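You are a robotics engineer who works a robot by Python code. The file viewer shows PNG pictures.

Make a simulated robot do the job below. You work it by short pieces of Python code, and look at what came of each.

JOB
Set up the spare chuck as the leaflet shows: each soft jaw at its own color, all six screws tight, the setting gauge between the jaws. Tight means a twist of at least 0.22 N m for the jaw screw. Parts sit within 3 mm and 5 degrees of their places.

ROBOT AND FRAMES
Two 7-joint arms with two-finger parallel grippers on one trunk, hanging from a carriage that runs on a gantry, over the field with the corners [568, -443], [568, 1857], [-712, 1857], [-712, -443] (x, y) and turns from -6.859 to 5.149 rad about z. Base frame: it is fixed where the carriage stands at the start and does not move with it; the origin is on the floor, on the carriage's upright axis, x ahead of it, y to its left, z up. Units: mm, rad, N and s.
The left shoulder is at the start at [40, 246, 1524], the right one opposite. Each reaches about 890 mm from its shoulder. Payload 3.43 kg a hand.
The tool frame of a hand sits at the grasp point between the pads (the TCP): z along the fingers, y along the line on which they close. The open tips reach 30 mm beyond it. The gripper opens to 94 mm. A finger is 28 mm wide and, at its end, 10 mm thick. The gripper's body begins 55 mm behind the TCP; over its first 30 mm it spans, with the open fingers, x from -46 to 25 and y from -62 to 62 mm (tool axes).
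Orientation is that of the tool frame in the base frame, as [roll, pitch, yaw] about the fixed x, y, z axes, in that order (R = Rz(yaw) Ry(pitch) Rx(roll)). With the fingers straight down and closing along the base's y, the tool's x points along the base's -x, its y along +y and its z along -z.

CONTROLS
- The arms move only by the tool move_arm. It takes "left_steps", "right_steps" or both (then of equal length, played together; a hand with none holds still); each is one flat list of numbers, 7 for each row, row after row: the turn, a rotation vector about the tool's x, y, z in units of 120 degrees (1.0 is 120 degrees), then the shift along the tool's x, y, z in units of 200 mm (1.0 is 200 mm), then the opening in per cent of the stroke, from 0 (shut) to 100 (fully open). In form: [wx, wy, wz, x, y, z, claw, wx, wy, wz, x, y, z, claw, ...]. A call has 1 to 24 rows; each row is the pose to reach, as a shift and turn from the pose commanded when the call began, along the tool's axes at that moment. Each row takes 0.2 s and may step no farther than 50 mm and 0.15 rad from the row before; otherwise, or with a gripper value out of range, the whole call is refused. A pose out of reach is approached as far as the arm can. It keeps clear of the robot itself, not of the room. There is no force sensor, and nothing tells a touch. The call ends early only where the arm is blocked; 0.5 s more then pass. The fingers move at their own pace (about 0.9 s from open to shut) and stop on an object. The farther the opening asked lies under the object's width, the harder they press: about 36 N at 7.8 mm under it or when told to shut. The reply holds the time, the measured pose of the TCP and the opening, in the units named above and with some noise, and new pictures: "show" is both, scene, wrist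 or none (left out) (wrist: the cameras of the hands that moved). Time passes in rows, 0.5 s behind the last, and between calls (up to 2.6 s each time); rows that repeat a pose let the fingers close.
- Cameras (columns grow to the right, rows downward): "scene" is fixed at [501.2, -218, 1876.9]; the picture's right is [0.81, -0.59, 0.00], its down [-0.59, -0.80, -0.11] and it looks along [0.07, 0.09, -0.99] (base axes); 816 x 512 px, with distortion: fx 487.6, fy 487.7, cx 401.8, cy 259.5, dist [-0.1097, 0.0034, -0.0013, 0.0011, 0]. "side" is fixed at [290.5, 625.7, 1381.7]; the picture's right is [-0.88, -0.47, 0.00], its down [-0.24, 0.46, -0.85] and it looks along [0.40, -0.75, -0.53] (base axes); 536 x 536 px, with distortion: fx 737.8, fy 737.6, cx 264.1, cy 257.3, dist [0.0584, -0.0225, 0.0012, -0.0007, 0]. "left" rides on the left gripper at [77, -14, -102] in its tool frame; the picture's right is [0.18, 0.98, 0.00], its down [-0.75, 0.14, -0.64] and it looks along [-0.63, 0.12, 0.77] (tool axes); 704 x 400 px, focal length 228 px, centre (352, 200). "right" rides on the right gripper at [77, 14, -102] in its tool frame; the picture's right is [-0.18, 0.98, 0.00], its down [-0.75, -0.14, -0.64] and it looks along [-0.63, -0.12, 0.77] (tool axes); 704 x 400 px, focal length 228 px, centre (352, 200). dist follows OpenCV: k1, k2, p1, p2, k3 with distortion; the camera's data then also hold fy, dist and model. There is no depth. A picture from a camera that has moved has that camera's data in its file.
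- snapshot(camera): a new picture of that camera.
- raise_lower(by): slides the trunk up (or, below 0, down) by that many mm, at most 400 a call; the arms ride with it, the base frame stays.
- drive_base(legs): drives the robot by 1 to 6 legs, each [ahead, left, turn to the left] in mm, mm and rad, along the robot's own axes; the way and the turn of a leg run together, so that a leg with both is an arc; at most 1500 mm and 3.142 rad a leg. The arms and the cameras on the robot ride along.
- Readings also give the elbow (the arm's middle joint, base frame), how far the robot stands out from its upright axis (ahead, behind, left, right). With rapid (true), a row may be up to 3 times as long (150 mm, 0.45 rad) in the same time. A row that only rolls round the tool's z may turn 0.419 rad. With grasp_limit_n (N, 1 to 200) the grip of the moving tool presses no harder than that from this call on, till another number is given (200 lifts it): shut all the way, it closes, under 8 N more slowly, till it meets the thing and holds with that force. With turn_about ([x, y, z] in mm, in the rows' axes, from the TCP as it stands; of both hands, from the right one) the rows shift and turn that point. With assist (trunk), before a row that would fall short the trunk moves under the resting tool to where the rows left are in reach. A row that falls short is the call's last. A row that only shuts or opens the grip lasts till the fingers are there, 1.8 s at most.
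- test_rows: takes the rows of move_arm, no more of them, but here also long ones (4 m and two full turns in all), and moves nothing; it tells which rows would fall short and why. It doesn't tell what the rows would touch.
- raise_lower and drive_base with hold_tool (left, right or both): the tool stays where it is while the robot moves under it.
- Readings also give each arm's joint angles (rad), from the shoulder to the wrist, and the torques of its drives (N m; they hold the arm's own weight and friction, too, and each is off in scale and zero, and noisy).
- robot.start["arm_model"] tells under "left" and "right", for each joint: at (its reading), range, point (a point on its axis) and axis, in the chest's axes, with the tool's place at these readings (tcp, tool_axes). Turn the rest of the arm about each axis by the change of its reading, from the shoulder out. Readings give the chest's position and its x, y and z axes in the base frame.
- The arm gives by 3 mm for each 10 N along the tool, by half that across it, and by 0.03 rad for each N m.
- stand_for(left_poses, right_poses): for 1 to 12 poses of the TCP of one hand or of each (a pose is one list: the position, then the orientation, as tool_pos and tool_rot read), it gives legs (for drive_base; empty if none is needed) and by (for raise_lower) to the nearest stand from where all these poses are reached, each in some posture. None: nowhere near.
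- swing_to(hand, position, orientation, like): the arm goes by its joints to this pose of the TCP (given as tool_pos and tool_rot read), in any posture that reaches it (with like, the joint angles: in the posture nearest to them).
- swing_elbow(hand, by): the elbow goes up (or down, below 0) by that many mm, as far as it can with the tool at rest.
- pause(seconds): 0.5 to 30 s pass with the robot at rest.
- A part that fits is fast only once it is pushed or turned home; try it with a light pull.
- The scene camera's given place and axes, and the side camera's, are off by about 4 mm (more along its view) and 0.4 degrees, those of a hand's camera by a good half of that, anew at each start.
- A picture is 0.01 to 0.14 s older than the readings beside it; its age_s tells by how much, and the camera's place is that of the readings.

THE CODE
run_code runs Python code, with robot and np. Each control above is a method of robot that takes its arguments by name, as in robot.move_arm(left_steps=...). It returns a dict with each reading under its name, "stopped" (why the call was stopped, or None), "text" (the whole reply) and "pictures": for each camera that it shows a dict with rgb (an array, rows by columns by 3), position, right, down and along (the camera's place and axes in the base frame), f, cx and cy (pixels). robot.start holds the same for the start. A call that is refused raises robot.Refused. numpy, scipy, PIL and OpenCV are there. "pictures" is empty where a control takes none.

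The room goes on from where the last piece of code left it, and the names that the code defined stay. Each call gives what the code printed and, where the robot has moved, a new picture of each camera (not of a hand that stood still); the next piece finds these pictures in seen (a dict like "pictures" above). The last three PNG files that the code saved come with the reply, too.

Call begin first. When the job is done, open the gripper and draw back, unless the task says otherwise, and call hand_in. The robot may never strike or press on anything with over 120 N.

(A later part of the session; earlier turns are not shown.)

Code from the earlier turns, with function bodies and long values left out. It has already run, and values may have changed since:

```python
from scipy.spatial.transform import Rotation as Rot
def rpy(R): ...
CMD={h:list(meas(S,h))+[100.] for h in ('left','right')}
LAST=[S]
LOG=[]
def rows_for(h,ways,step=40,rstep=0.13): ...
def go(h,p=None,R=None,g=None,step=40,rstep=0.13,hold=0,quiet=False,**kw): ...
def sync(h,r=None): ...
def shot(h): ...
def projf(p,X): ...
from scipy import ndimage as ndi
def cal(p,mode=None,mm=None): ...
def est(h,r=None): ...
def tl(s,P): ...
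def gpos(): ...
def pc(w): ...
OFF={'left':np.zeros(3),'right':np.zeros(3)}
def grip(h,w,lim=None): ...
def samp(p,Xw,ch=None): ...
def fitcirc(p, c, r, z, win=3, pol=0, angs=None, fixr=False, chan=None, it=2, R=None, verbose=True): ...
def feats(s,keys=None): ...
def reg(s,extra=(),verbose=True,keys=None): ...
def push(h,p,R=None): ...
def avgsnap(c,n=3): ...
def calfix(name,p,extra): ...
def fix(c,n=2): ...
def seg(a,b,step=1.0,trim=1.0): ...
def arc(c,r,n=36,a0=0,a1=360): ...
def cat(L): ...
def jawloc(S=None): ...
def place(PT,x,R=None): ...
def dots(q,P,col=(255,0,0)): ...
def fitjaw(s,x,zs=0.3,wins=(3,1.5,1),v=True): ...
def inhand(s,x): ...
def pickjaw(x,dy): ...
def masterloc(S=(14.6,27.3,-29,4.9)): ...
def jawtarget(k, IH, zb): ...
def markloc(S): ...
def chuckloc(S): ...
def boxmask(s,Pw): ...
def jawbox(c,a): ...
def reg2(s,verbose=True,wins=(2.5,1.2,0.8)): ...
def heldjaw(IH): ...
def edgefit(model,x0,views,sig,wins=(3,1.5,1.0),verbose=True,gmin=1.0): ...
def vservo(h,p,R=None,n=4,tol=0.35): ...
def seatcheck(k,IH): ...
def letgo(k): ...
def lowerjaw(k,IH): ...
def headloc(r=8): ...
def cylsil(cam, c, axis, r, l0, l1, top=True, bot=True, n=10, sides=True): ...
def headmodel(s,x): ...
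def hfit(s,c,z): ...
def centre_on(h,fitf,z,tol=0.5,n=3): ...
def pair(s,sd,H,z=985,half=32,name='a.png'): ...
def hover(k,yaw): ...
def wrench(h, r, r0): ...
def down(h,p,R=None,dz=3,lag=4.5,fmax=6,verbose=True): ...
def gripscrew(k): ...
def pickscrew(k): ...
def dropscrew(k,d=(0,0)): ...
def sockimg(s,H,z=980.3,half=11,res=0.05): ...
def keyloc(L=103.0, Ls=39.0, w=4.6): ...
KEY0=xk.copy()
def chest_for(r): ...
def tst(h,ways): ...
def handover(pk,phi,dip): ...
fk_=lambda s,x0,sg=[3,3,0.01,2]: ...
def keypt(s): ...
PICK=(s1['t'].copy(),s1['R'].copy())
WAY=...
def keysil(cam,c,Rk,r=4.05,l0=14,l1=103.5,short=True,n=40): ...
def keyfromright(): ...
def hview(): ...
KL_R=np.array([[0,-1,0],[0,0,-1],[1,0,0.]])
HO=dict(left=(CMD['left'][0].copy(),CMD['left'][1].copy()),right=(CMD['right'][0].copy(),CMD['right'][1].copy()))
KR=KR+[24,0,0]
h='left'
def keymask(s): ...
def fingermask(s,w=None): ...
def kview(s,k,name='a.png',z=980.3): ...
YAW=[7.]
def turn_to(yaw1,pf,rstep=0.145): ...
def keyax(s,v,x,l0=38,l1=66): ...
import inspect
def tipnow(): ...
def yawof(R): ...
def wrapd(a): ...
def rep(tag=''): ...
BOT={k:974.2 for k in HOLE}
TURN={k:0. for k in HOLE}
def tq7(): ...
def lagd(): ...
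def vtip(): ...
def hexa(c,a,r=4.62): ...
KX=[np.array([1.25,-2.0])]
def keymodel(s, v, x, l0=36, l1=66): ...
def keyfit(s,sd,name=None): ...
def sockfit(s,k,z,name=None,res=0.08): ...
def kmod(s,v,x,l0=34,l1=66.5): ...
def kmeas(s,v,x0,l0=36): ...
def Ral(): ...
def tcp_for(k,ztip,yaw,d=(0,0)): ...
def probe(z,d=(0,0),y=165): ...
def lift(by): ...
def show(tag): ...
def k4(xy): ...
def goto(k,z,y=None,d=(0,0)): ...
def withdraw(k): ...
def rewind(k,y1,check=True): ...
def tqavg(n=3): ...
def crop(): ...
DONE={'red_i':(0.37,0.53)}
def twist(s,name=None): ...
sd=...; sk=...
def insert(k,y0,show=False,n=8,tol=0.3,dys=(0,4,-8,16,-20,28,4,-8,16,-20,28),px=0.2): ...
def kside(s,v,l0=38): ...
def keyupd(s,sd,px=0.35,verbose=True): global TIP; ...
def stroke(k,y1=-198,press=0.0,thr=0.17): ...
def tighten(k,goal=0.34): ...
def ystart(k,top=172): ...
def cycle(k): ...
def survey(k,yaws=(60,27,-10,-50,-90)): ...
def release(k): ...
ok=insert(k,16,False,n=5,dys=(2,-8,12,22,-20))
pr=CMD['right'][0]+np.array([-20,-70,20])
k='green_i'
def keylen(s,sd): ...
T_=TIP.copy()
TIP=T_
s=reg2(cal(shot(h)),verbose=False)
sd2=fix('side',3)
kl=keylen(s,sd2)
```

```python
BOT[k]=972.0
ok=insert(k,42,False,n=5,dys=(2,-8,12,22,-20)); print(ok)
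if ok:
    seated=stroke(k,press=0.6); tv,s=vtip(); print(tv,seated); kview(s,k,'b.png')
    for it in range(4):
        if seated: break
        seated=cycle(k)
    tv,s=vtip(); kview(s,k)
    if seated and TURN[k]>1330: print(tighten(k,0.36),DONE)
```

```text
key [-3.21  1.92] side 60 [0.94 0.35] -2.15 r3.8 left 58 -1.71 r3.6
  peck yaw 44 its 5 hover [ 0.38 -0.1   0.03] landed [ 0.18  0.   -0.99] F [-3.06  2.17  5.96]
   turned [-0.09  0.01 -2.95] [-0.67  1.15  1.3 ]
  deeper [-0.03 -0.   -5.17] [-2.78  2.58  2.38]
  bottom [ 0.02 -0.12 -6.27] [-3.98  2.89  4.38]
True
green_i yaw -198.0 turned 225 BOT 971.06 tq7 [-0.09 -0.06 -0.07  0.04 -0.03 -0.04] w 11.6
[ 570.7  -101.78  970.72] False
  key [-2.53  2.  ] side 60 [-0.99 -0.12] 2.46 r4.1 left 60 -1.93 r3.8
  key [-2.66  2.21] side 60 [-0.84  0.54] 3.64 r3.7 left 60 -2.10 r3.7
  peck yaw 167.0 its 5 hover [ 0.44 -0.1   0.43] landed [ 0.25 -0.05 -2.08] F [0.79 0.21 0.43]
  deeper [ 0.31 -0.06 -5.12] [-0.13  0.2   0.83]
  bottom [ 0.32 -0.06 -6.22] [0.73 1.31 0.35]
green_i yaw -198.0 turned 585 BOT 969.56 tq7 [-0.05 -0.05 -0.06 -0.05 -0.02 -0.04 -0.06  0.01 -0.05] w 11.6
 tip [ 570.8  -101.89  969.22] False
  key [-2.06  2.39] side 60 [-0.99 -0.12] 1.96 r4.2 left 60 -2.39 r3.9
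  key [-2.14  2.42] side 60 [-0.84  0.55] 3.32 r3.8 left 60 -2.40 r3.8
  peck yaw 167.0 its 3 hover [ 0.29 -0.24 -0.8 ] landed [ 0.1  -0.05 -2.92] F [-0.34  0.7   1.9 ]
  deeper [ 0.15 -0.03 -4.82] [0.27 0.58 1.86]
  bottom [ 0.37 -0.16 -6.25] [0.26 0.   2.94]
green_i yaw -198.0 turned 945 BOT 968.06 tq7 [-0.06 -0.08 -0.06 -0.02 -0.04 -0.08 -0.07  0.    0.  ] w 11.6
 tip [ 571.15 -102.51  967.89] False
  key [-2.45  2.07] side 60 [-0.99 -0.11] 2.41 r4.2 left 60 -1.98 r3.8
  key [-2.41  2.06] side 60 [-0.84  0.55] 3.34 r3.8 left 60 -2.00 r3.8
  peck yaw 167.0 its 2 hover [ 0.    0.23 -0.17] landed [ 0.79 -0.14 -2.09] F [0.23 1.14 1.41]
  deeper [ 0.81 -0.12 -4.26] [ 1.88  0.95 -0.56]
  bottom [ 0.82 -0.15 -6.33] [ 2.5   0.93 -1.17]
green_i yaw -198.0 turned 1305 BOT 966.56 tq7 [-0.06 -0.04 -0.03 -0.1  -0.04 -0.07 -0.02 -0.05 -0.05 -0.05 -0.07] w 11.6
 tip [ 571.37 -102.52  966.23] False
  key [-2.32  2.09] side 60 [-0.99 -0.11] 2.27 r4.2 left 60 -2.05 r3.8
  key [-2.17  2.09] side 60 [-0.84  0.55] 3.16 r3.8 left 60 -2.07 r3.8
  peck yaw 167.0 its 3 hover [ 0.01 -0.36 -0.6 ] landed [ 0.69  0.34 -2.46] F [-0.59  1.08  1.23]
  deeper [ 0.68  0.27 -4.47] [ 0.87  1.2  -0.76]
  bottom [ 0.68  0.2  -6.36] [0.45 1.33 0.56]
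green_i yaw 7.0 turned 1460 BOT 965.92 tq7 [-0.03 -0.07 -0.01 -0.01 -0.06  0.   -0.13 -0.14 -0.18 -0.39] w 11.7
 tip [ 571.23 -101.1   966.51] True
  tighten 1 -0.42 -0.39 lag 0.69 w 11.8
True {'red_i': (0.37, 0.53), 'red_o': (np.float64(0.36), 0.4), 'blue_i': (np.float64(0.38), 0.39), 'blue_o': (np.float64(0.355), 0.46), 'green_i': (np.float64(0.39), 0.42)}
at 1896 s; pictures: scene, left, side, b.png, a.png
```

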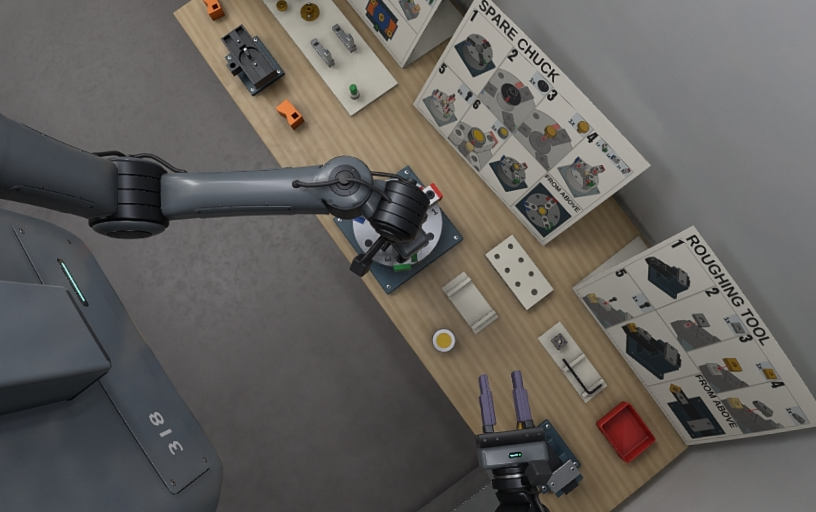

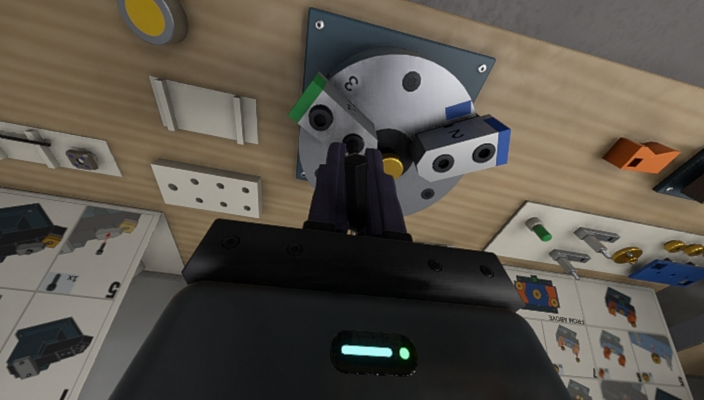

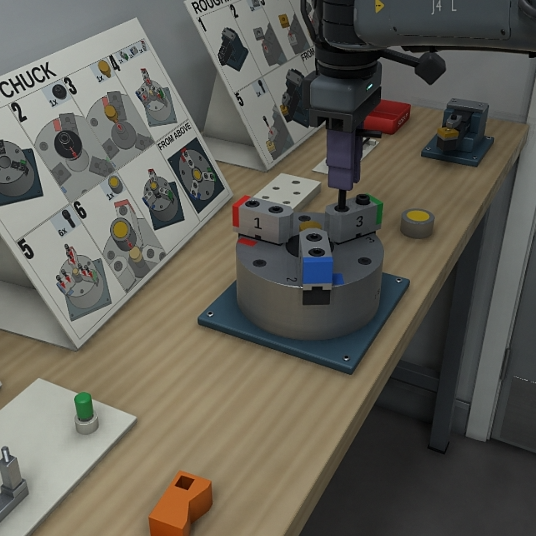

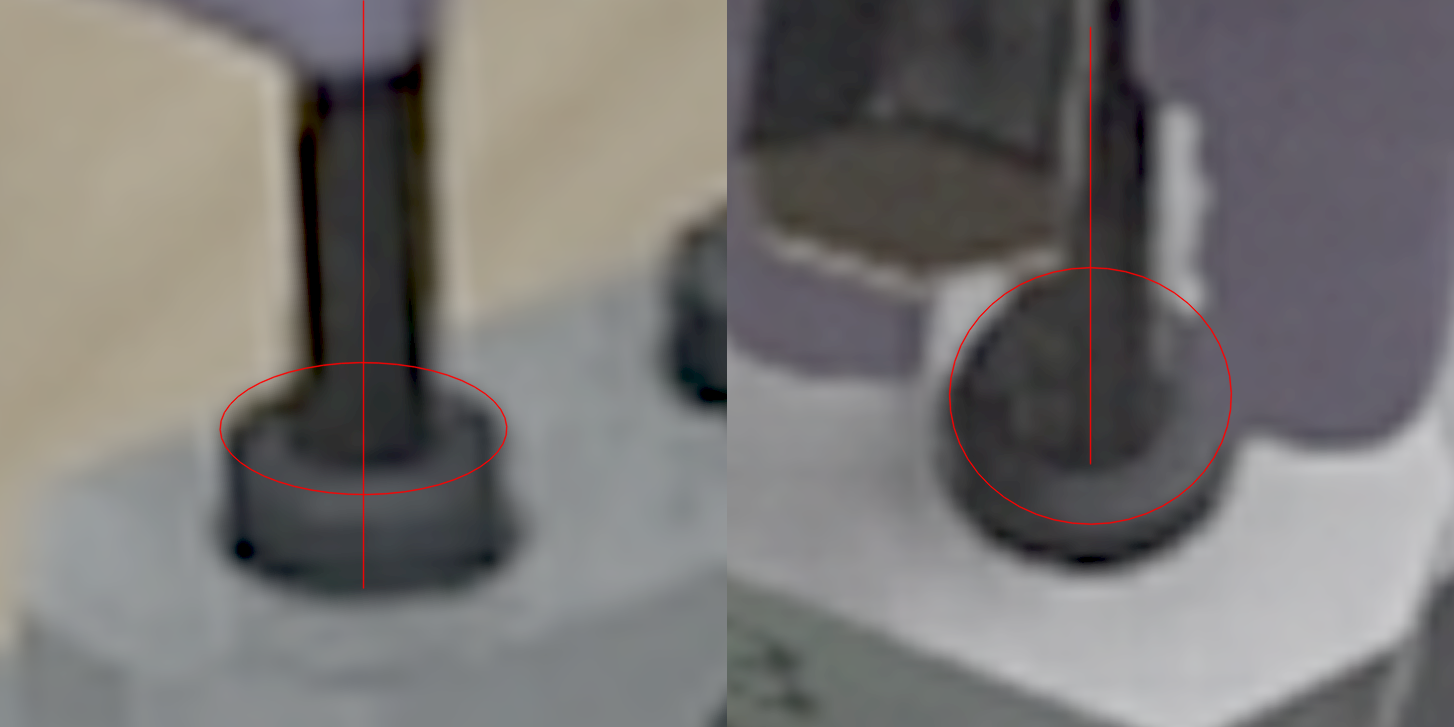

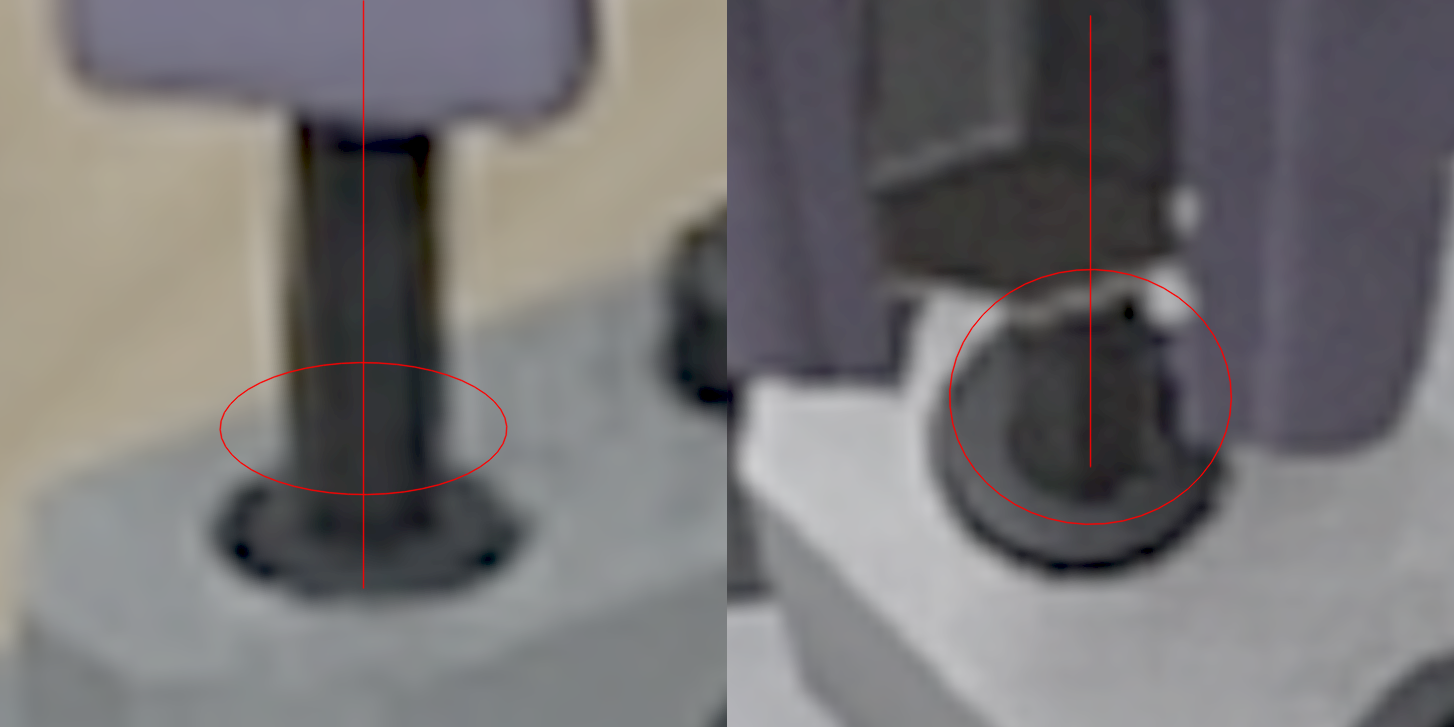

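```python
release(k); goto(k,1004)
k='green_o'; goto(k,1004)
print(tst(h,[tcp_for(k,975,y) for y in list(np.arange(YAW[0],-236,-30))+list(np.arange(-200,175,62))])[:300])
V=survey(k,(-60,-15,27,70,110))
turn_to(45,lambda y:tcp_for(k,1002,y)); s=reg2(cal(shot(h)),verbose=False); sd2=fix('side',3); keyupd(s,sd2,0.1); kl=keylen(s,sd2); print(kl)
```

```text
back 4.0 -0.04 0.07 11.7
  back 7.0 -0.03 0.11 11.6
  out [ 571.65 -100.68  969.38] [-0.17  0.69  0.35]
  out [ 571.33 -100.83  972.98] [-0.08  0.03  0.6 ]
every row is in reach
  key [-0.61  1.68] side 59 [0.99 0.12] -0.19 r4.2 left 56 -1.97 r3.5
[array([51.92,  0.16]), array([32.  ,  0.32]), array([31.93,  0.08]), array([49.14,  0.17]), array([27.13,  0.14])] (41, array([-7.84,  2.02,  4.06])) (46, array([-7.49,  1.83,  4.02]))
  key [-0.17  1.57] side 58 [0.9  0.44] 0.74 r3.8 left 56 -1.95 r3.4
-0.8000000000000327
at 1914 s; pictures: scene, left, side, a.png
```

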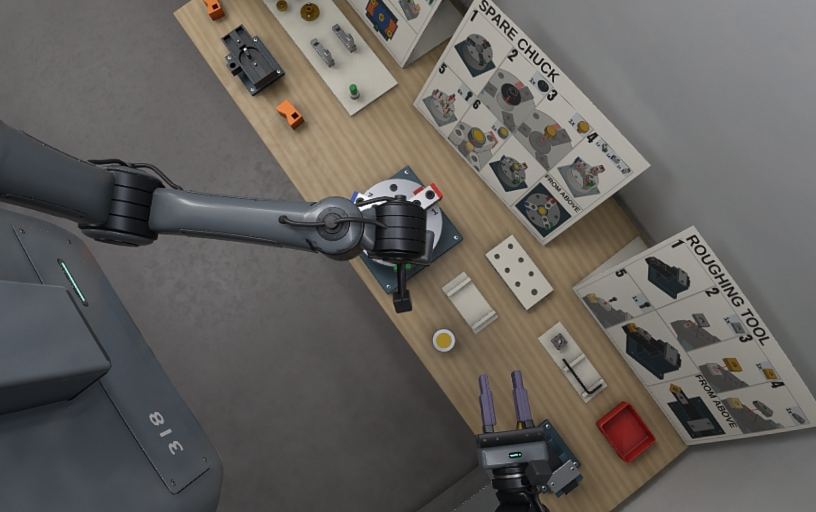

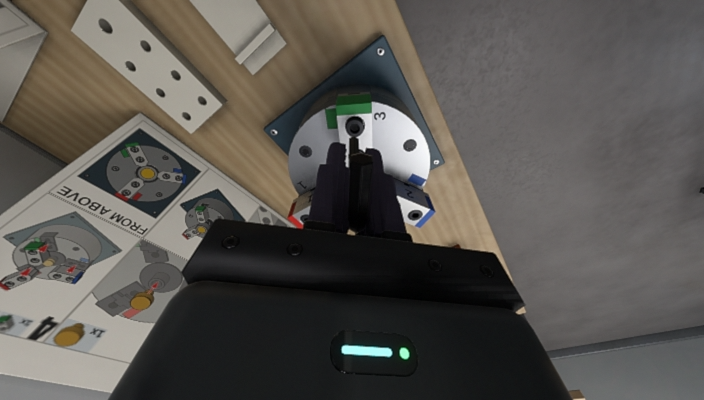

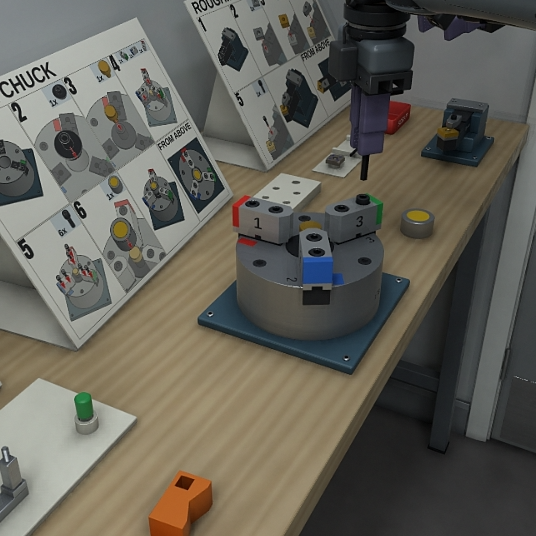

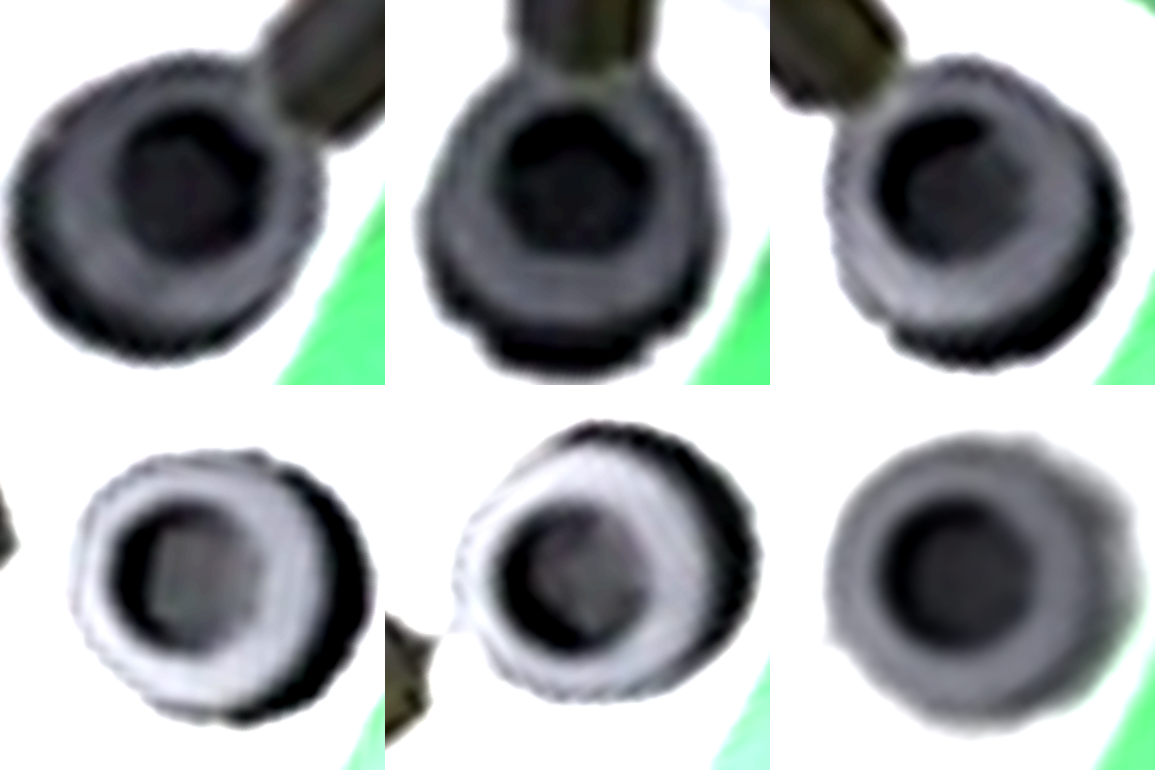

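```python
BOT[k]=972.3
ok=insert(k,40,False,n=5,dys=(1,12,-10,22,-20)); print(ok)
if ok:
    seated=stroke(k,press=0.6); tv,s=vtip(); print(tv,seated)
    for it in range(4):
        if seated: break
        seated=cycle(k)
    tv,s=vtip(); kview(s,k)
    if seated and TURN[k]>1330: print(tighten(k,0.36),DONE)
```

```text
key [-0.44  1.63] side 58 [0.94 0.35] 0.35 r3.7 left 58 -1.97 r3.4
  peck yaw 41 its 3 hover [ 0.06 -0.09  0.74] landed [-0.83  0.38 -0.29] F [-2.01  1.39  4.77]
   turned [ 0.    0.51 -2.4 ] [-0.    0.27  1.67]
  deeper [ 0.03  0.56 -4.36] [-0.72  0.53  1.44]
  bottom [-0.29 -0.15 -6.  ] [-0.75  1.58  2.15]
True
green_o yaw -198.0 turned 222 BOT 971.38 tq7 [-0.07 -0.08 -0.09 -0.07 -0.05 -0.02] w 11.3
[ 554.45 -129.37  971.03] False
  key [0.3  1.16] side 60 [-0.99 -0.14] -0.26 r4.1 left 60 -1.64 r3.9
  key [0.29 1.41] side 60 [-0.84  0.54] 0.72 r3.8 left 60 -1.90 r3.8
  peck yaw 167.0 its 2 hover [ 0.06 -0.24 -0.54] landed [ 0.31  0.08 -0.76] F [-1.97  1.12  5.13]
   turned [-0.52  0.62 -2.84] [-1.07 -0.32 -1.46]
  deeper [ 0.68 -0.24 -3.19] [-0.62  0.62  1.84]
  bottom [ 0.66 -0.21 -6.18] [-1.8   0.85  3.89]
green_o yaw -198.0 turned 570 BOT 969.92 tq7 [-0.01 -0.06 -0.02 -0.01 -0.09 -0.04 -0.09 -0.02 -0.05] w 11.3
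 tip [ 554.9  -129.96  969.36] False
  key [0.48 1.26] side 60 [-0.99 -0.13] -0.44 r4.1 left 60 -1.78 r3.9
  key [0.58 1.23] side 60 [-0.84  0.54] 0.36 r3.7 left 60 -1.77 r3.9
  peck yaw 167.0 its 3 hover [ 0.08 -0.28 -0.  ] landed [ 0.22  0.13 -2.16] F [1.25 1.19 0.22]
  deeper [ 0.2   0.1  -4.37] [0.61 1.71 1.08]
  bottom [ 0.18  0.13 -6.35] [1.33 2.08 1.29]
green_o yaw -198.0 turned 930 BOT 968.42 tq7 [ 0.02  0.   -0.1  -0.1  -0.07 -0.07 -0.02 -0.04 -0.07] w 11.3
 tip [ 555.13 -129.46  967.8 ] False
  key [0.77 1.46] side 60 [-0.99 -0.13] -0.75 r4.2 left 60 -2.03 r3.8
  key [0.62 1.4 ] side 60 [-0.85  0.53] 0.43 r3.7 left 60 -1.94 r3.8
  peck yaw 167.0 its 2 hover [-0.27  0.06 -0.79] landed [-0.11  0.14 -2.6 ] F [0.48 0.47 0.64]
  deeper [-0.15  0.41 -4.76] [ 0.79  0.25 -0.38]
  bottom [-0.12  0.4  -6.59] [-0.59  0.73  1.87]
green_o yaw -198.0 turned 1290 BOT 966.92 tq7 [-0.03 -0.04 -0.07 -0.04 -0.06 -0.04 -0.11 -0.04  0.05] w 11.3
 tip [ 554.53 -128.53  966.54] False
  key [1.3  2.13] side 60 [-0.99 -0.13] -1.36 r4.1 left 52 -2.80 r3.8
  key [1.24 1.85] side 60 [-0.85  0.53] 0.14 r3.7 left 60 -2.51 r3.8
  peck yaw 167.0 its 4 hover [ 0.13 -0.34 -0.84] landed [-0.09 -0.09 -2.43] F [ 1.03 -0.93 -0.13]
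  deeper [-0.19 -0.12 -4.41] [-0.4   0.01  1.72]
  bottom [-0.22 -0.18 -6.3 ] [0.23 1.22 1.24]
green_o yaw 23.0 turned 1429 BOT 966.35 tq7 [ 0.06  0.    0.01 -0.03 -0.06 -0.02 -0.13 -0.2  -0.18] w 11.4
 tip [ 554.93 -129.33  966.81] True
  tighten 17 -0.3 -0.24 lag -0.04 w 11.4
  tighten 11 -0.27 -0.215 lag 0.01 w 11.4
  tighten 5 -0.38 -0.275 lag 0.2 w 11.4
  tighten -1 -0.4 -0.37 lag 0.64 w 11.5
True {'red_i': (0.37, 0.53), 'red_o': (np.float64(0.36), 0.4), 'blue_i': (np.float64(0.38), 0.39), 'blue_o': (np.float64(0.355), 0.46), 'green_i': (np.float64(0.39), 0.42), 'green_o': (np.float64(0.37), 0.4)}
at 2071 s; pictures: scene, left, side, a.png
```

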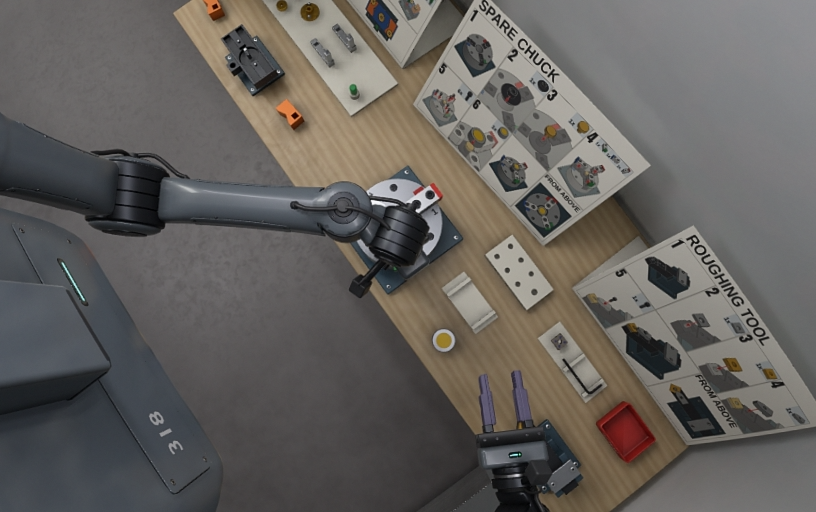

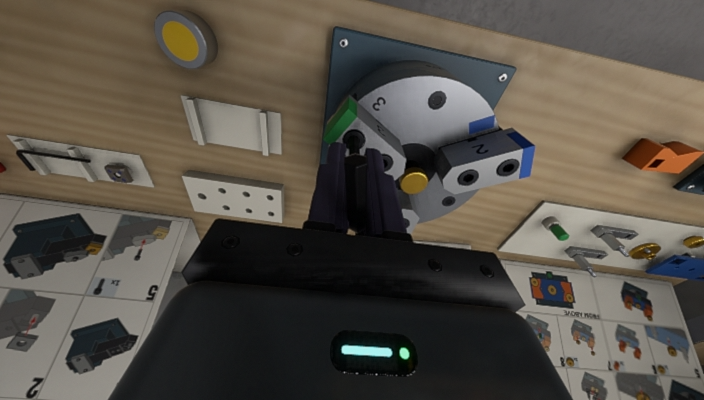

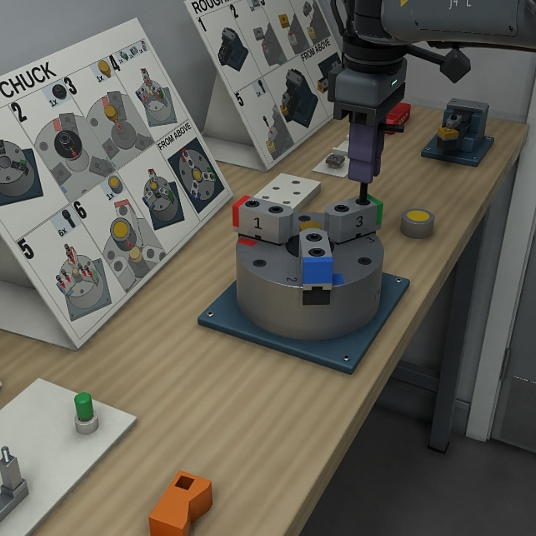

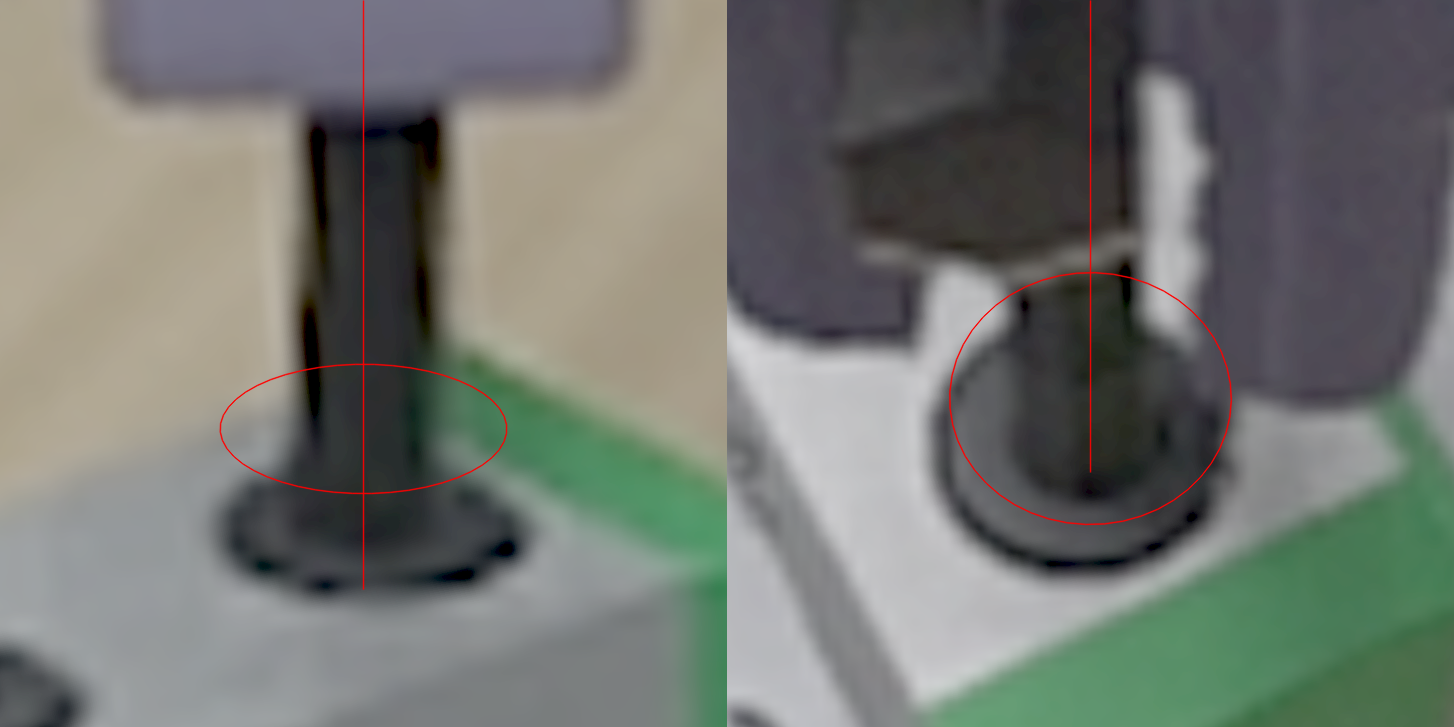

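```python
print(tighten(k,0.3),DONE[k]); release(k); goto(k,1000)
def recheck(k,y0,bot):
    BOT[k]=bot; goto(k,1000)
    if not insert(k,y0,False,n=5,dys=(0,8,-8,18,-18)): raise RuntimeError('not in')
    for i in range(7):
        turn_to(YAW[0]-4,lambda y:tcp_for(k,BOT[k]+0.5,y)); t0=tq7(); a,b=tqavg(2)
        print('  check',k,round(YAW[0]),t0,round(a,3),'lag',round(b,2),'w',LAST[0][h+'_gripper_width'])
        if -a>0.36 or -t0>0.47: break
    release(k); goto(k,1000)
recheck('red_o',32,966.3)
recheck('red_i',43,966.2)
```

```text
tighten -7 -0.45 -0.385 lag 0.29 w 11.5
True (np.float64(0.385), 0.45)
  back -4.0 -0.08 -0.3 11.5
  back -1.0 -0.04 -0.33 11.4
  out [ 555.55 -129.21  969.79] [-0.33 -1.46 -1.52]
  out [ 555.2  -130.07  973.41] [-2.04 -1.52  0.91]
  key [2.13 1.73] side 60 [1.   0.06] 2.47 r4.0 left 60 -2.57 r3.8
  peck yaw 32 its 4 hover [ 0.22  0.14 -0.14] landed [ 0.05  0.14 -1.84] F [-2.22  0.91  1.61]
  deeper [ 0.02  0.19 -4.64] [-0.53  0.29 -0.13]
  bottom [-0.03  0.12 -5.59] [-1.18  0.54  0.01]
  check red_o 28 -0.16 -0.105 lag 0.17 w 11.5
  check red_o 24 -0.37 -0.315 lag 0.31 w 11.5
  check red_o 20 -0.43 -0.425 lag 0.59 w 11.5
  back 23.0 -0.01 -0.16 11.4
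  back 26.0 0.04 0.04 11.4
  out [670.71 -62.54 970.43] [-0.97  0.63 -0.13]
  out [671.78 -63.54 974.36] [ 1.3  -0.74  0.63]
  key [3.03 1.74] side 53 [0.96 0.3 ] 3.65 r4.0 left 60 -2.76 r3.5
  peck yaw 43 its 4 hover [ 0.29 -0.22  0.23] landed [-0.1  -0.21 -2.07] F [-1.34  0.44  0.48]
  deeper [-0.15 -0.09 -4.1 ] [-1.51  0.97  0.37]
  bottom [-0.06 -0.11 -5.51] [-2.83  1.08  3.74]
  check red_i 39 -0.22 -0.205 lag 0.5 w 11.6
  check red_i 35 -0.44 -0.38 lag 0.29 w 11.6
  back 38.0 -0.07 -0.29 11.5
  back 41.0 -0.06 -0.12 11.1
  out [638.85 -63.36 970.86] [ 1.   -1.11 -2.14]
  out [640.15 -62.3  973.77] [ 3.85 -1.84 -1.08]
at 2117 s; pictures: scene, left, side
```

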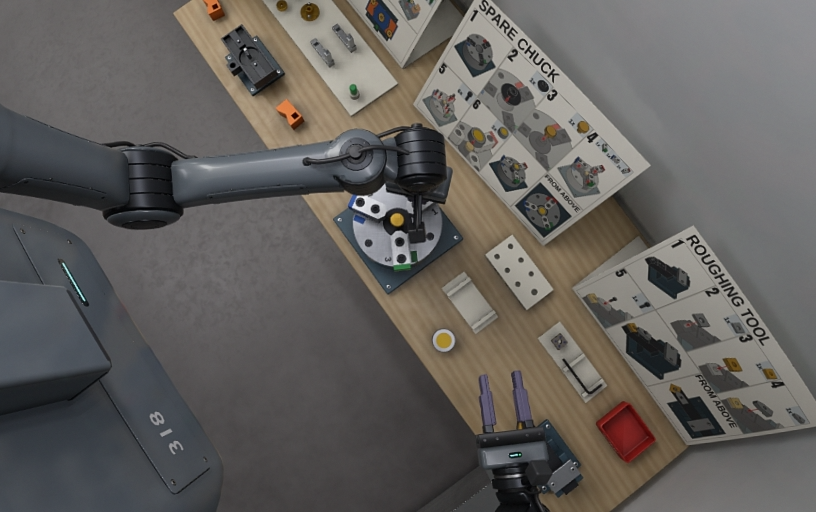

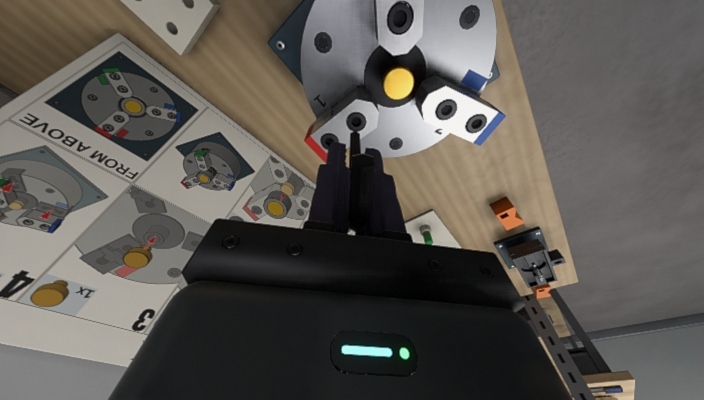

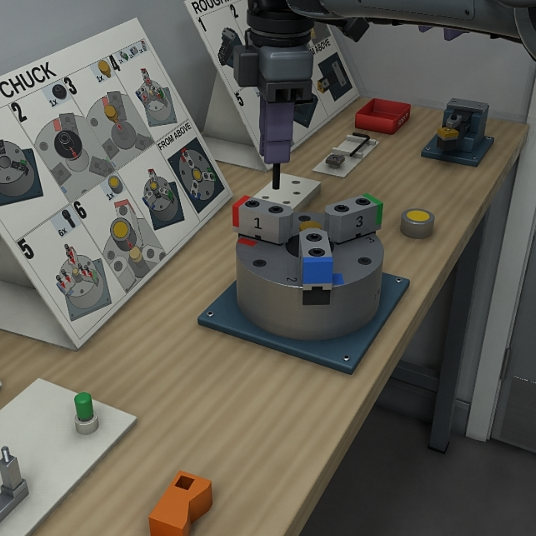

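```python
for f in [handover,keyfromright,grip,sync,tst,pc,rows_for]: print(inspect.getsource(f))
print('HO',HO); print('KR',KR,'KL_R',KL_R); print('WAY',[(np.round(p),np.round(R,2).tolist()) for p,R in WAY]); print('PICK',PICK,'KEY0',KEY0)
print(OFF, CMD['right'])
for i in list(range(617,672)):
    hh,p,R,r=LOG[i]; print(i,hh,r['t'],np.round(p,1),np.round(np.degrees(Rot.from_matrix(R).as_euler('xyz'))),np.round(r[hh+'_joint angles'],2),r[hh+'_gripper_width'],r['chest position'])
goto(k,1004); turn_to(27,lambda y:tcp_for('red_i',1004,y)); s=reg2(cal(shot(h)),verbose=False); sd2=fix('side',3); keyupd(s,sd2,0.05); keyupd(s,sd2,0.05); print(keylen(s,sd2),twist(s),kmeas(s,sd2,k4(KX[0])))
```

```text
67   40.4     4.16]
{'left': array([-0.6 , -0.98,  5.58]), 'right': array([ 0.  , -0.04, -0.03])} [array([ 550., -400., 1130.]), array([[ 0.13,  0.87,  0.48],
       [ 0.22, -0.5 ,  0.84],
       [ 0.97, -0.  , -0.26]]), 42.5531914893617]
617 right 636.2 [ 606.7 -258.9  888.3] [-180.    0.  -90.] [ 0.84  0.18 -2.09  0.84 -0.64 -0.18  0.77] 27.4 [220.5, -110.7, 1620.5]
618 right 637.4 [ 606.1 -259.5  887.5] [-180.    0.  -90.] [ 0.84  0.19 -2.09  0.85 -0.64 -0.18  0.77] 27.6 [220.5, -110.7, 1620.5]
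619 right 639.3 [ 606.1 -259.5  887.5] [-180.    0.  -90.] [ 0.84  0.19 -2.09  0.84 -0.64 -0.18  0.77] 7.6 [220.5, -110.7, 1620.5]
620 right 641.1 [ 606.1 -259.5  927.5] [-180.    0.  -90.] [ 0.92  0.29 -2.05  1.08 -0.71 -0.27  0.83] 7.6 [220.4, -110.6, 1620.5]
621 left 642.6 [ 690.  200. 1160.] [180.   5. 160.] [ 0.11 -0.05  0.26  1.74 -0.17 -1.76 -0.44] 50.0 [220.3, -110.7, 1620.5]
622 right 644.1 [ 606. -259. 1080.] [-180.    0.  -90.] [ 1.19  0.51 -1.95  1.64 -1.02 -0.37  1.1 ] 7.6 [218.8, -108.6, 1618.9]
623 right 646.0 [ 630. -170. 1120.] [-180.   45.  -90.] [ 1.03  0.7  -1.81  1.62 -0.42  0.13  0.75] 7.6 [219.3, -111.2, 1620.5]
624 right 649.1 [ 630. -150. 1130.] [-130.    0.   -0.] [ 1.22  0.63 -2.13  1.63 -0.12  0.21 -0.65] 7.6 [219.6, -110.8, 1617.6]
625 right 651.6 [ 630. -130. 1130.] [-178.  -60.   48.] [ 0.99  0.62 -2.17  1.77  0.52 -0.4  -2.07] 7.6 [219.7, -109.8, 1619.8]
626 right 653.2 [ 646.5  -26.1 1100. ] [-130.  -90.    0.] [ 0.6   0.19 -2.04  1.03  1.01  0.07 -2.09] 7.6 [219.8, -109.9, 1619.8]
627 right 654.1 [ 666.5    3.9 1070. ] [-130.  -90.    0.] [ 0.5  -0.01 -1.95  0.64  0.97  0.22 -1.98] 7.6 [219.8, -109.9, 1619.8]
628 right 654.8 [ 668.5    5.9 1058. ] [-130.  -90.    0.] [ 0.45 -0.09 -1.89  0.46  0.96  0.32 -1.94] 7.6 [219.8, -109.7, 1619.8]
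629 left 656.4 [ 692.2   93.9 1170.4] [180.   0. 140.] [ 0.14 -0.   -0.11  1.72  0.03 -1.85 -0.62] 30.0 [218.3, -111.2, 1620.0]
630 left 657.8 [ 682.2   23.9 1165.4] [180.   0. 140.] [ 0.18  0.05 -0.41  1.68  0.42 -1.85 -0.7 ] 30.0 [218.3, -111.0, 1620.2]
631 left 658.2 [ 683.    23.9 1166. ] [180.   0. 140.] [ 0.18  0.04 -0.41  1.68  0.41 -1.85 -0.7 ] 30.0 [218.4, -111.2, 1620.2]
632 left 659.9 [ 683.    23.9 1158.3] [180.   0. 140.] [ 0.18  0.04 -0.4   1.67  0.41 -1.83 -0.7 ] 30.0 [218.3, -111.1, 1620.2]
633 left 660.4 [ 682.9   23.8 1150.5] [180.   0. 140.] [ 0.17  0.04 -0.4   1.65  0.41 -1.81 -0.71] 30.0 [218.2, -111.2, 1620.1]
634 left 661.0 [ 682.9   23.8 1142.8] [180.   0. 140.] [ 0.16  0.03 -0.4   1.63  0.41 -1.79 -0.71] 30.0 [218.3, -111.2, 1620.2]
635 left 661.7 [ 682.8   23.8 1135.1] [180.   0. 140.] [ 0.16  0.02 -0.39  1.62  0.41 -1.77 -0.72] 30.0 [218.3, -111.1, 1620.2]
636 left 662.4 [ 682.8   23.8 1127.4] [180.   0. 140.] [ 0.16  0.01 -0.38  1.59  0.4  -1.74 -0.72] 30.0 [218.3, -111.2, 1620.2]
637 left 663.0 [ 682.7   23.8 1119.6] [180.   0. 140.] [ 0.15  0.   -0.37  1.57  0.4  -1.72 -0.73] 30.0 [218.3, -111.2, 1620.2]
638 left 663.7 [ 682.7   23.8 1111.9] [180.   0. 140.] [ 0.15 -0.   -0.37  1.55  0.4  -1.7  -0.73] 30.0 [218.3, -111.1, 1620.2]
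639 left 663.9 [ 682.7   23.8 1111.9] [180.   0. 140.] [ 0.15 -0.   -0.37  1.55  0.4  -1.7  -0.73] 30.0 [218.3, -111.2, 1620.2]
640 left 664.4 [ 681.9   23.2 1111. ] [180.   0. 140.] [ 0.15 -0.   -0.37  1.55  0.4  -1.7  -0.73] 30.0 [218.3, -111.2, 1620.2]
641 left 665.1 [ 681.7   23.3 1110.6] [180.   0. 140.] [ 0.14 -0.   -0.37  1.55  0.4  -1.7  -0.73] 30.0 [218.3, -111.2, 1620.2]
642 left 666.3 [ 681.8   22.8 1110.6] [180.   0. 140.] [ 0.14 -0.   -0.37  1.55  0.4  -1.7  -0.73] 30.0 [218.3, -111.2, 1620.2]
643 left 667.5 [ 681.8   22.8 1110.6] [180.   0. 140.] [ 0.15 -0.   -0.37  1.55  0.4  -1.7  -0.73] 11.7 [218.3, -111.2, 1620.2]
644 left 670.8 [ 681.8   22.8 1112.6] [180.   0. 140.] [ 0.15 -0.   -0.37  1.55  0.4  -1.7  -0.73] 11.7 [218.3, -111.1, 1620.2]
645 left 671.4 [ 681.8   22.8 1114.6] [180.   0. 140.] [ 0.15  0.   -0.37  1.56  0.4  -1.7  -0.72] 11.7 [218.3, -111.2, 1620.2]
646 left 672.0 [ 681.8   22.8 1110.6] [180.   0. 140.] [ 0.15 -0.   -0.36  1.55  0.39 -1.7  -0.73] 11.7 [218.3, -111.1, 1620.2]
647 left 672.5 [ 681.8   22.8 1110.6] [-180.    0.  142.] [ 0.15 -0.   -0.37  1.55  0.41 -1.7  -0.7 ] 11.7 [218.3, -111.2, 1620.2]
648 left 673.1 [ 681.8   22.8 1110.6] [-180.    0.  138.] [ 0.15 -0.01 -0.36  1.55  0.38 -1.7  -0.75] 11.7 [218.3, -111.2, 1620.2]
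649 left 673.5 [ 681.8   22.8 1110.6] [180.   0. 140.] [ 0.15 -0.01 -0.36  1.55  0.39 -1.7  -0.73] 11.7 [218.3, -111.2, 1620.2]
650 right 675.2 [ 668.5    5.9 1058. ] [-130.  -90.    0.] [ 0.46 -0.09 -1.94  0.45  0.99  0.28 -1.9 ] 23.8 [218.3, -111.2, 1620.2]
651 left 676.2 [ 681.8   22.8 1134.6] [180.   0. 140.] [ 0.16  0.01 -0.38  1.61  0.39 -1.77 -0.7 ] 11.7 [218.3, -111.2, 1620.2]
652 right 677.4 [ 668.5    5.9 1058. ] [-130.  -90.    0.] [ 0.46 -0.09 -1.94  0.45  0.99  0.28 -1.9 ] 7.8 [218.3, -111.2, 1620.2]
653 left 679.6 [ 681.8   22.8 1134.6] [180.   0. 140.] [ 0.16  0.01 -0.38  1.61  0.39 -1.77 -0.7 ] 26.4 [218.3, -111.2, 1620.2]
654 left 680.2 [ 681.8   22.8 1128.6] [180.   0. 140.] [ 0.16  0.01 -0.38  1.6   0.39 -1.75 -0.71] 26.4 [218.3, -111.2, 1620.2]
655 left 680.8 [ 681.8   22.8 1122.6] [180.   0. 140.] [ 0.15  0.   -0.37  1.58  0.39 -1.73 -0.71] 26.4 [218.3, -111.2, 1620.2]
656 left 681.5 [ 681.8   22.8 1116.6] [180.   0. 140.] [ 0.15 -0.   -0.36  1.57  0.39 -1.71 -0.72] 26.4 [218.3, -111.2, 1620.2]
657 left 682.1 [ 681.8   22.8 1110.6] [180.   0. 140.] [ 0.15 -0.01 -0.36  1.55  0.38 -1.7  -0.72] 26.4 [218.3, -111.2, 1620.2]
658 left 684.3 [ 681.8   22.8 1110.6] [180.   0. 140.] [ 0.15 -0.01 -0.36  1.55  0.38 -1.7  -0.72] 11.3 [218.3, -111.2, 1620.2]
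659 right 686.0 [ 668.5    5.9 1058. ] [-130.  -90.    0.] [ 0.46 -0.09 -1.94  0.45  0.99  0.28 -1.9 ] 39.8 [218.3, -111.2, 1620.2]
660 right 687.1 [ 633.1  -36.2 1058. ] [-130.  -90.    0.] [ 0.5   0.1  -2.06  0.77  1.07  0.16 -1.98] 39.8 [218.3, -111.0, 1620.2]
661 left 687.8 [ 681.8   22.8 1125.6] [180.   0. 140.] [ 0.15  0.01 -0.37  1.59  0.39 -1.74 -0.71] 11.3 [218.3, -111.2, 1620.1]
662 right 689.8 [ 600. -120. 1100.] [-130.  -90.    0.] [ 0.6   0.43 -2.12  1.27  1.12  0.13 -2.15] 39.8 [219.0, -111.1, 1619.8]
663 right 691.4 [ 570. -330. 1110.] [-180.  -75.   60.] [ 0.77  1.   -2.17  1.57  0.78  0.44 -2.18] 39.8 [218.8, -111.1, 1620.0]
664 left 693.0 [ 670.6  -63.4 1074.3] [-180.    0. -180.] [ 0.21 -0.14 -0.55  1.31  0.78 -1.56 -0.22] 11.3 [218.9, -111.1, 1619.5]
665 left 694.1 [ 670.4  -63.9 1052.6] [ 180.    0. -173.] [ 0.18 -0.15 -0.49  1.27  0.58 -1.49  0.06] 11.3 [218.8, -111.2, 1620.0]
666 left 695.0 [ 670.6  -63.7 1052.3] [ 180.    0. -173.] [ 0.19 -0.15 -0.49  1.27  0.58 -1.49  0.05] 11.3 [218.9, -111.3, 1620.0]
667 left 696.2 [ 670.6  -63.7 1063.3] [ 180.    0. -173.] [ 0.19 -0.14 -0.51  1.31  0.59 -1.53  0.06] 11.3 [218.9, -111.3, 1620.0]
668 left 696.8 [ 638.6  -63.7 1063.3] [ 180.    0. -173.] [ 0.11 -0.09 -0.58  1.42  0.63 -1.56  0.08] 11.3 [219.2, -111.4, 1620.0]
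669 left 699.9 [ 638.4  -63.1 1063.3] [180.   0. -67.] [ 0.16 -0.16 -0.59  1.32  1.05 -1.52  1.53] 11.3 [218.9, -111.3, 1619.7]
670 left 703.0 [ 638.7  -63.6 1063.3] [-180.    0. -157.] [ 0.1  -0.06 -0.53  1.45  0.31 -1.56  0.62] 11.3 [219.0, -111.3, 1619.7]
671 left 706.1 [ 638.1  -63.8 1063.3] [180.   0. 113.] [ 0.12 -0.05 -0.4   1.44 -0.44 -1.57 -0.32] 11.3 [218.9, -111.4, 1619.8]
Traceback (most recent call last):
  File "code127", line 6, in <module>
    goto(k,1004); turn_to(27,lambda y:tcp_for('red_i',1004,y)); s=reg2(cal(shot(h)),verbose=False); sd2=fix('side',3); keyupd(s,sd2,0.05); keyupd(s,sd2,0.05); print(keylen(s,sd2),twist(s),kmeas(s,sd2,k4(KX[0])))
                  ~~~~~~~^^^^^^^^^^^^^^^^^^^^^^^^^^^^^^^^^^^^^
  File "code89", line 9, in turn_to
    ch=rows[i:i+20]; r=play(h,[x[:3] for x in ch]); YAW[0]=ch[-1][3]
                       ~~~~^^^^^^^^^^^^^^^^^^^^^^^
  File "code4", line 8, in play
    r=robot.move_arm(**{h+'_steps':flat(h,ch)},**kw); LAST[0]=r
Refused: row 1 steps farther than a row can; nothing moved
at 2118 s; pictures: scene, left, side
```

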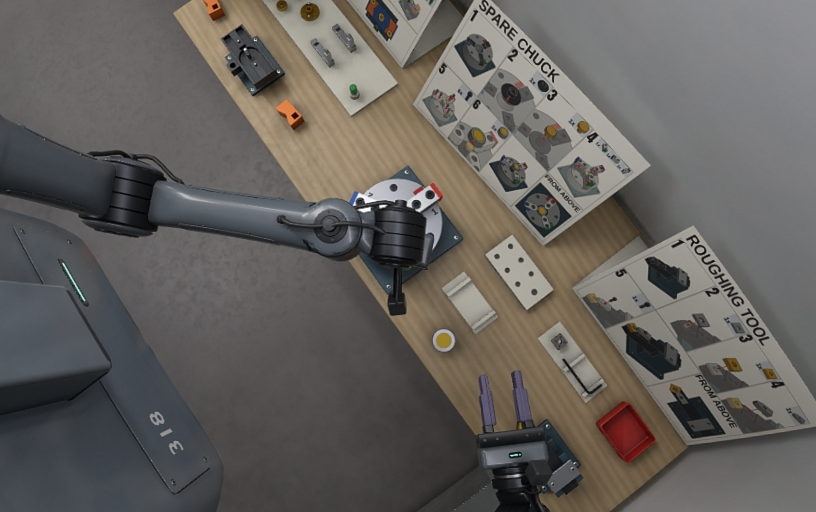

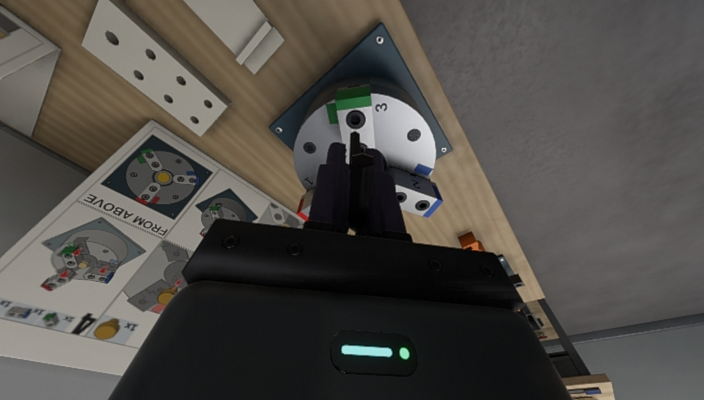

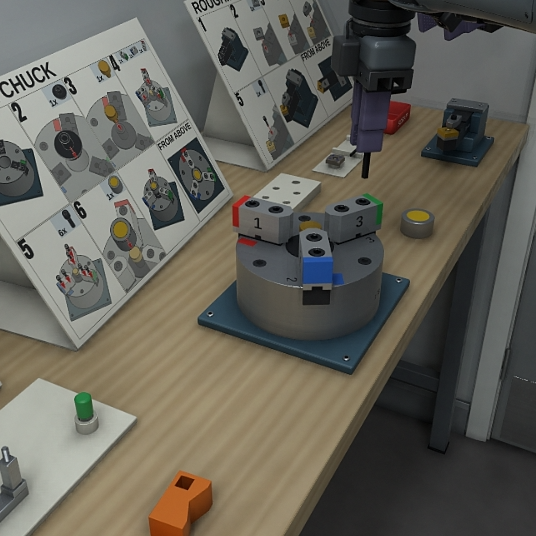

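```python
print('HO',HO); print('KR',KR,'KL_R',KL_R); print('PICK',PICK,'KEY0',KEY0)
goto('red_i',1004); turn_to(27,lambda y:tcp_for('red_i',1004,y)); s=reg2(cal(shot(h)),verbose=False); sd2=fix('side',3); keyupd(s,sd2,0.05); keyupd(s,sd2,0.05); print(keylen(s,sd2),twist(s),kmeas(s,sd2,k4(KX[0])))
print(s['t'],CMD[h][0],OFF[h],est(h)[0])
```

```text
HO {'left': (array([ 681.85,   22.75, 1110.58]), array([[-0.77,  0.64, -0.  ],
       [ 0.64,  0.77, -0.  ],
       [-0.  , -0.  , -1.  ]])), 'right': (array([ 668.5 ,    5.91, 1058.  ]), array([[ 0.  ,  0.77,  0.64],
       [ 0.  , -0.64,  0.77],
       [ 1.  , -0.  , -0.  ]]))}
KR [86.6  0.2 22.3] KL_R [[ 0. -1.  0.]
 [ 0.  0. -1.]
 [ 1.  0.  0.]]
PICK (array([ 605.96, -260.25,  888.24]), array([[-0., -1., -0.],
       [-1.,  0., -0.],
       [ 0.,  0., -1.]])) KEY0 [ 606.05 -322.72  865.95   89.88  104.67   40.4     4.16]
  key [3.87 1.83] side 56 [1.   0.02] 4.12 r4.4 left 60 -3.04 r3.6
  key [3.86 1.82] side 57 [1.   0.02] 4.10 r4.4 left 60 -3.03 r3.6
-0.700000000000033 (43, array([-6.78,  1.85,  4.03])) (60, array([1.  , 0.02]), np.float64(3.666437656043576), np.float64(1.2888595463097998), np.float64(4.353685495265268))
[ 639.49  -63.43 1074.1 ] [ 638.53  -64.08 1078.96] [-0.6  -0.98  5.58] [ 639.35  -63.36 1074.69]
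at 2121 s; pictures: scene, left, side
```

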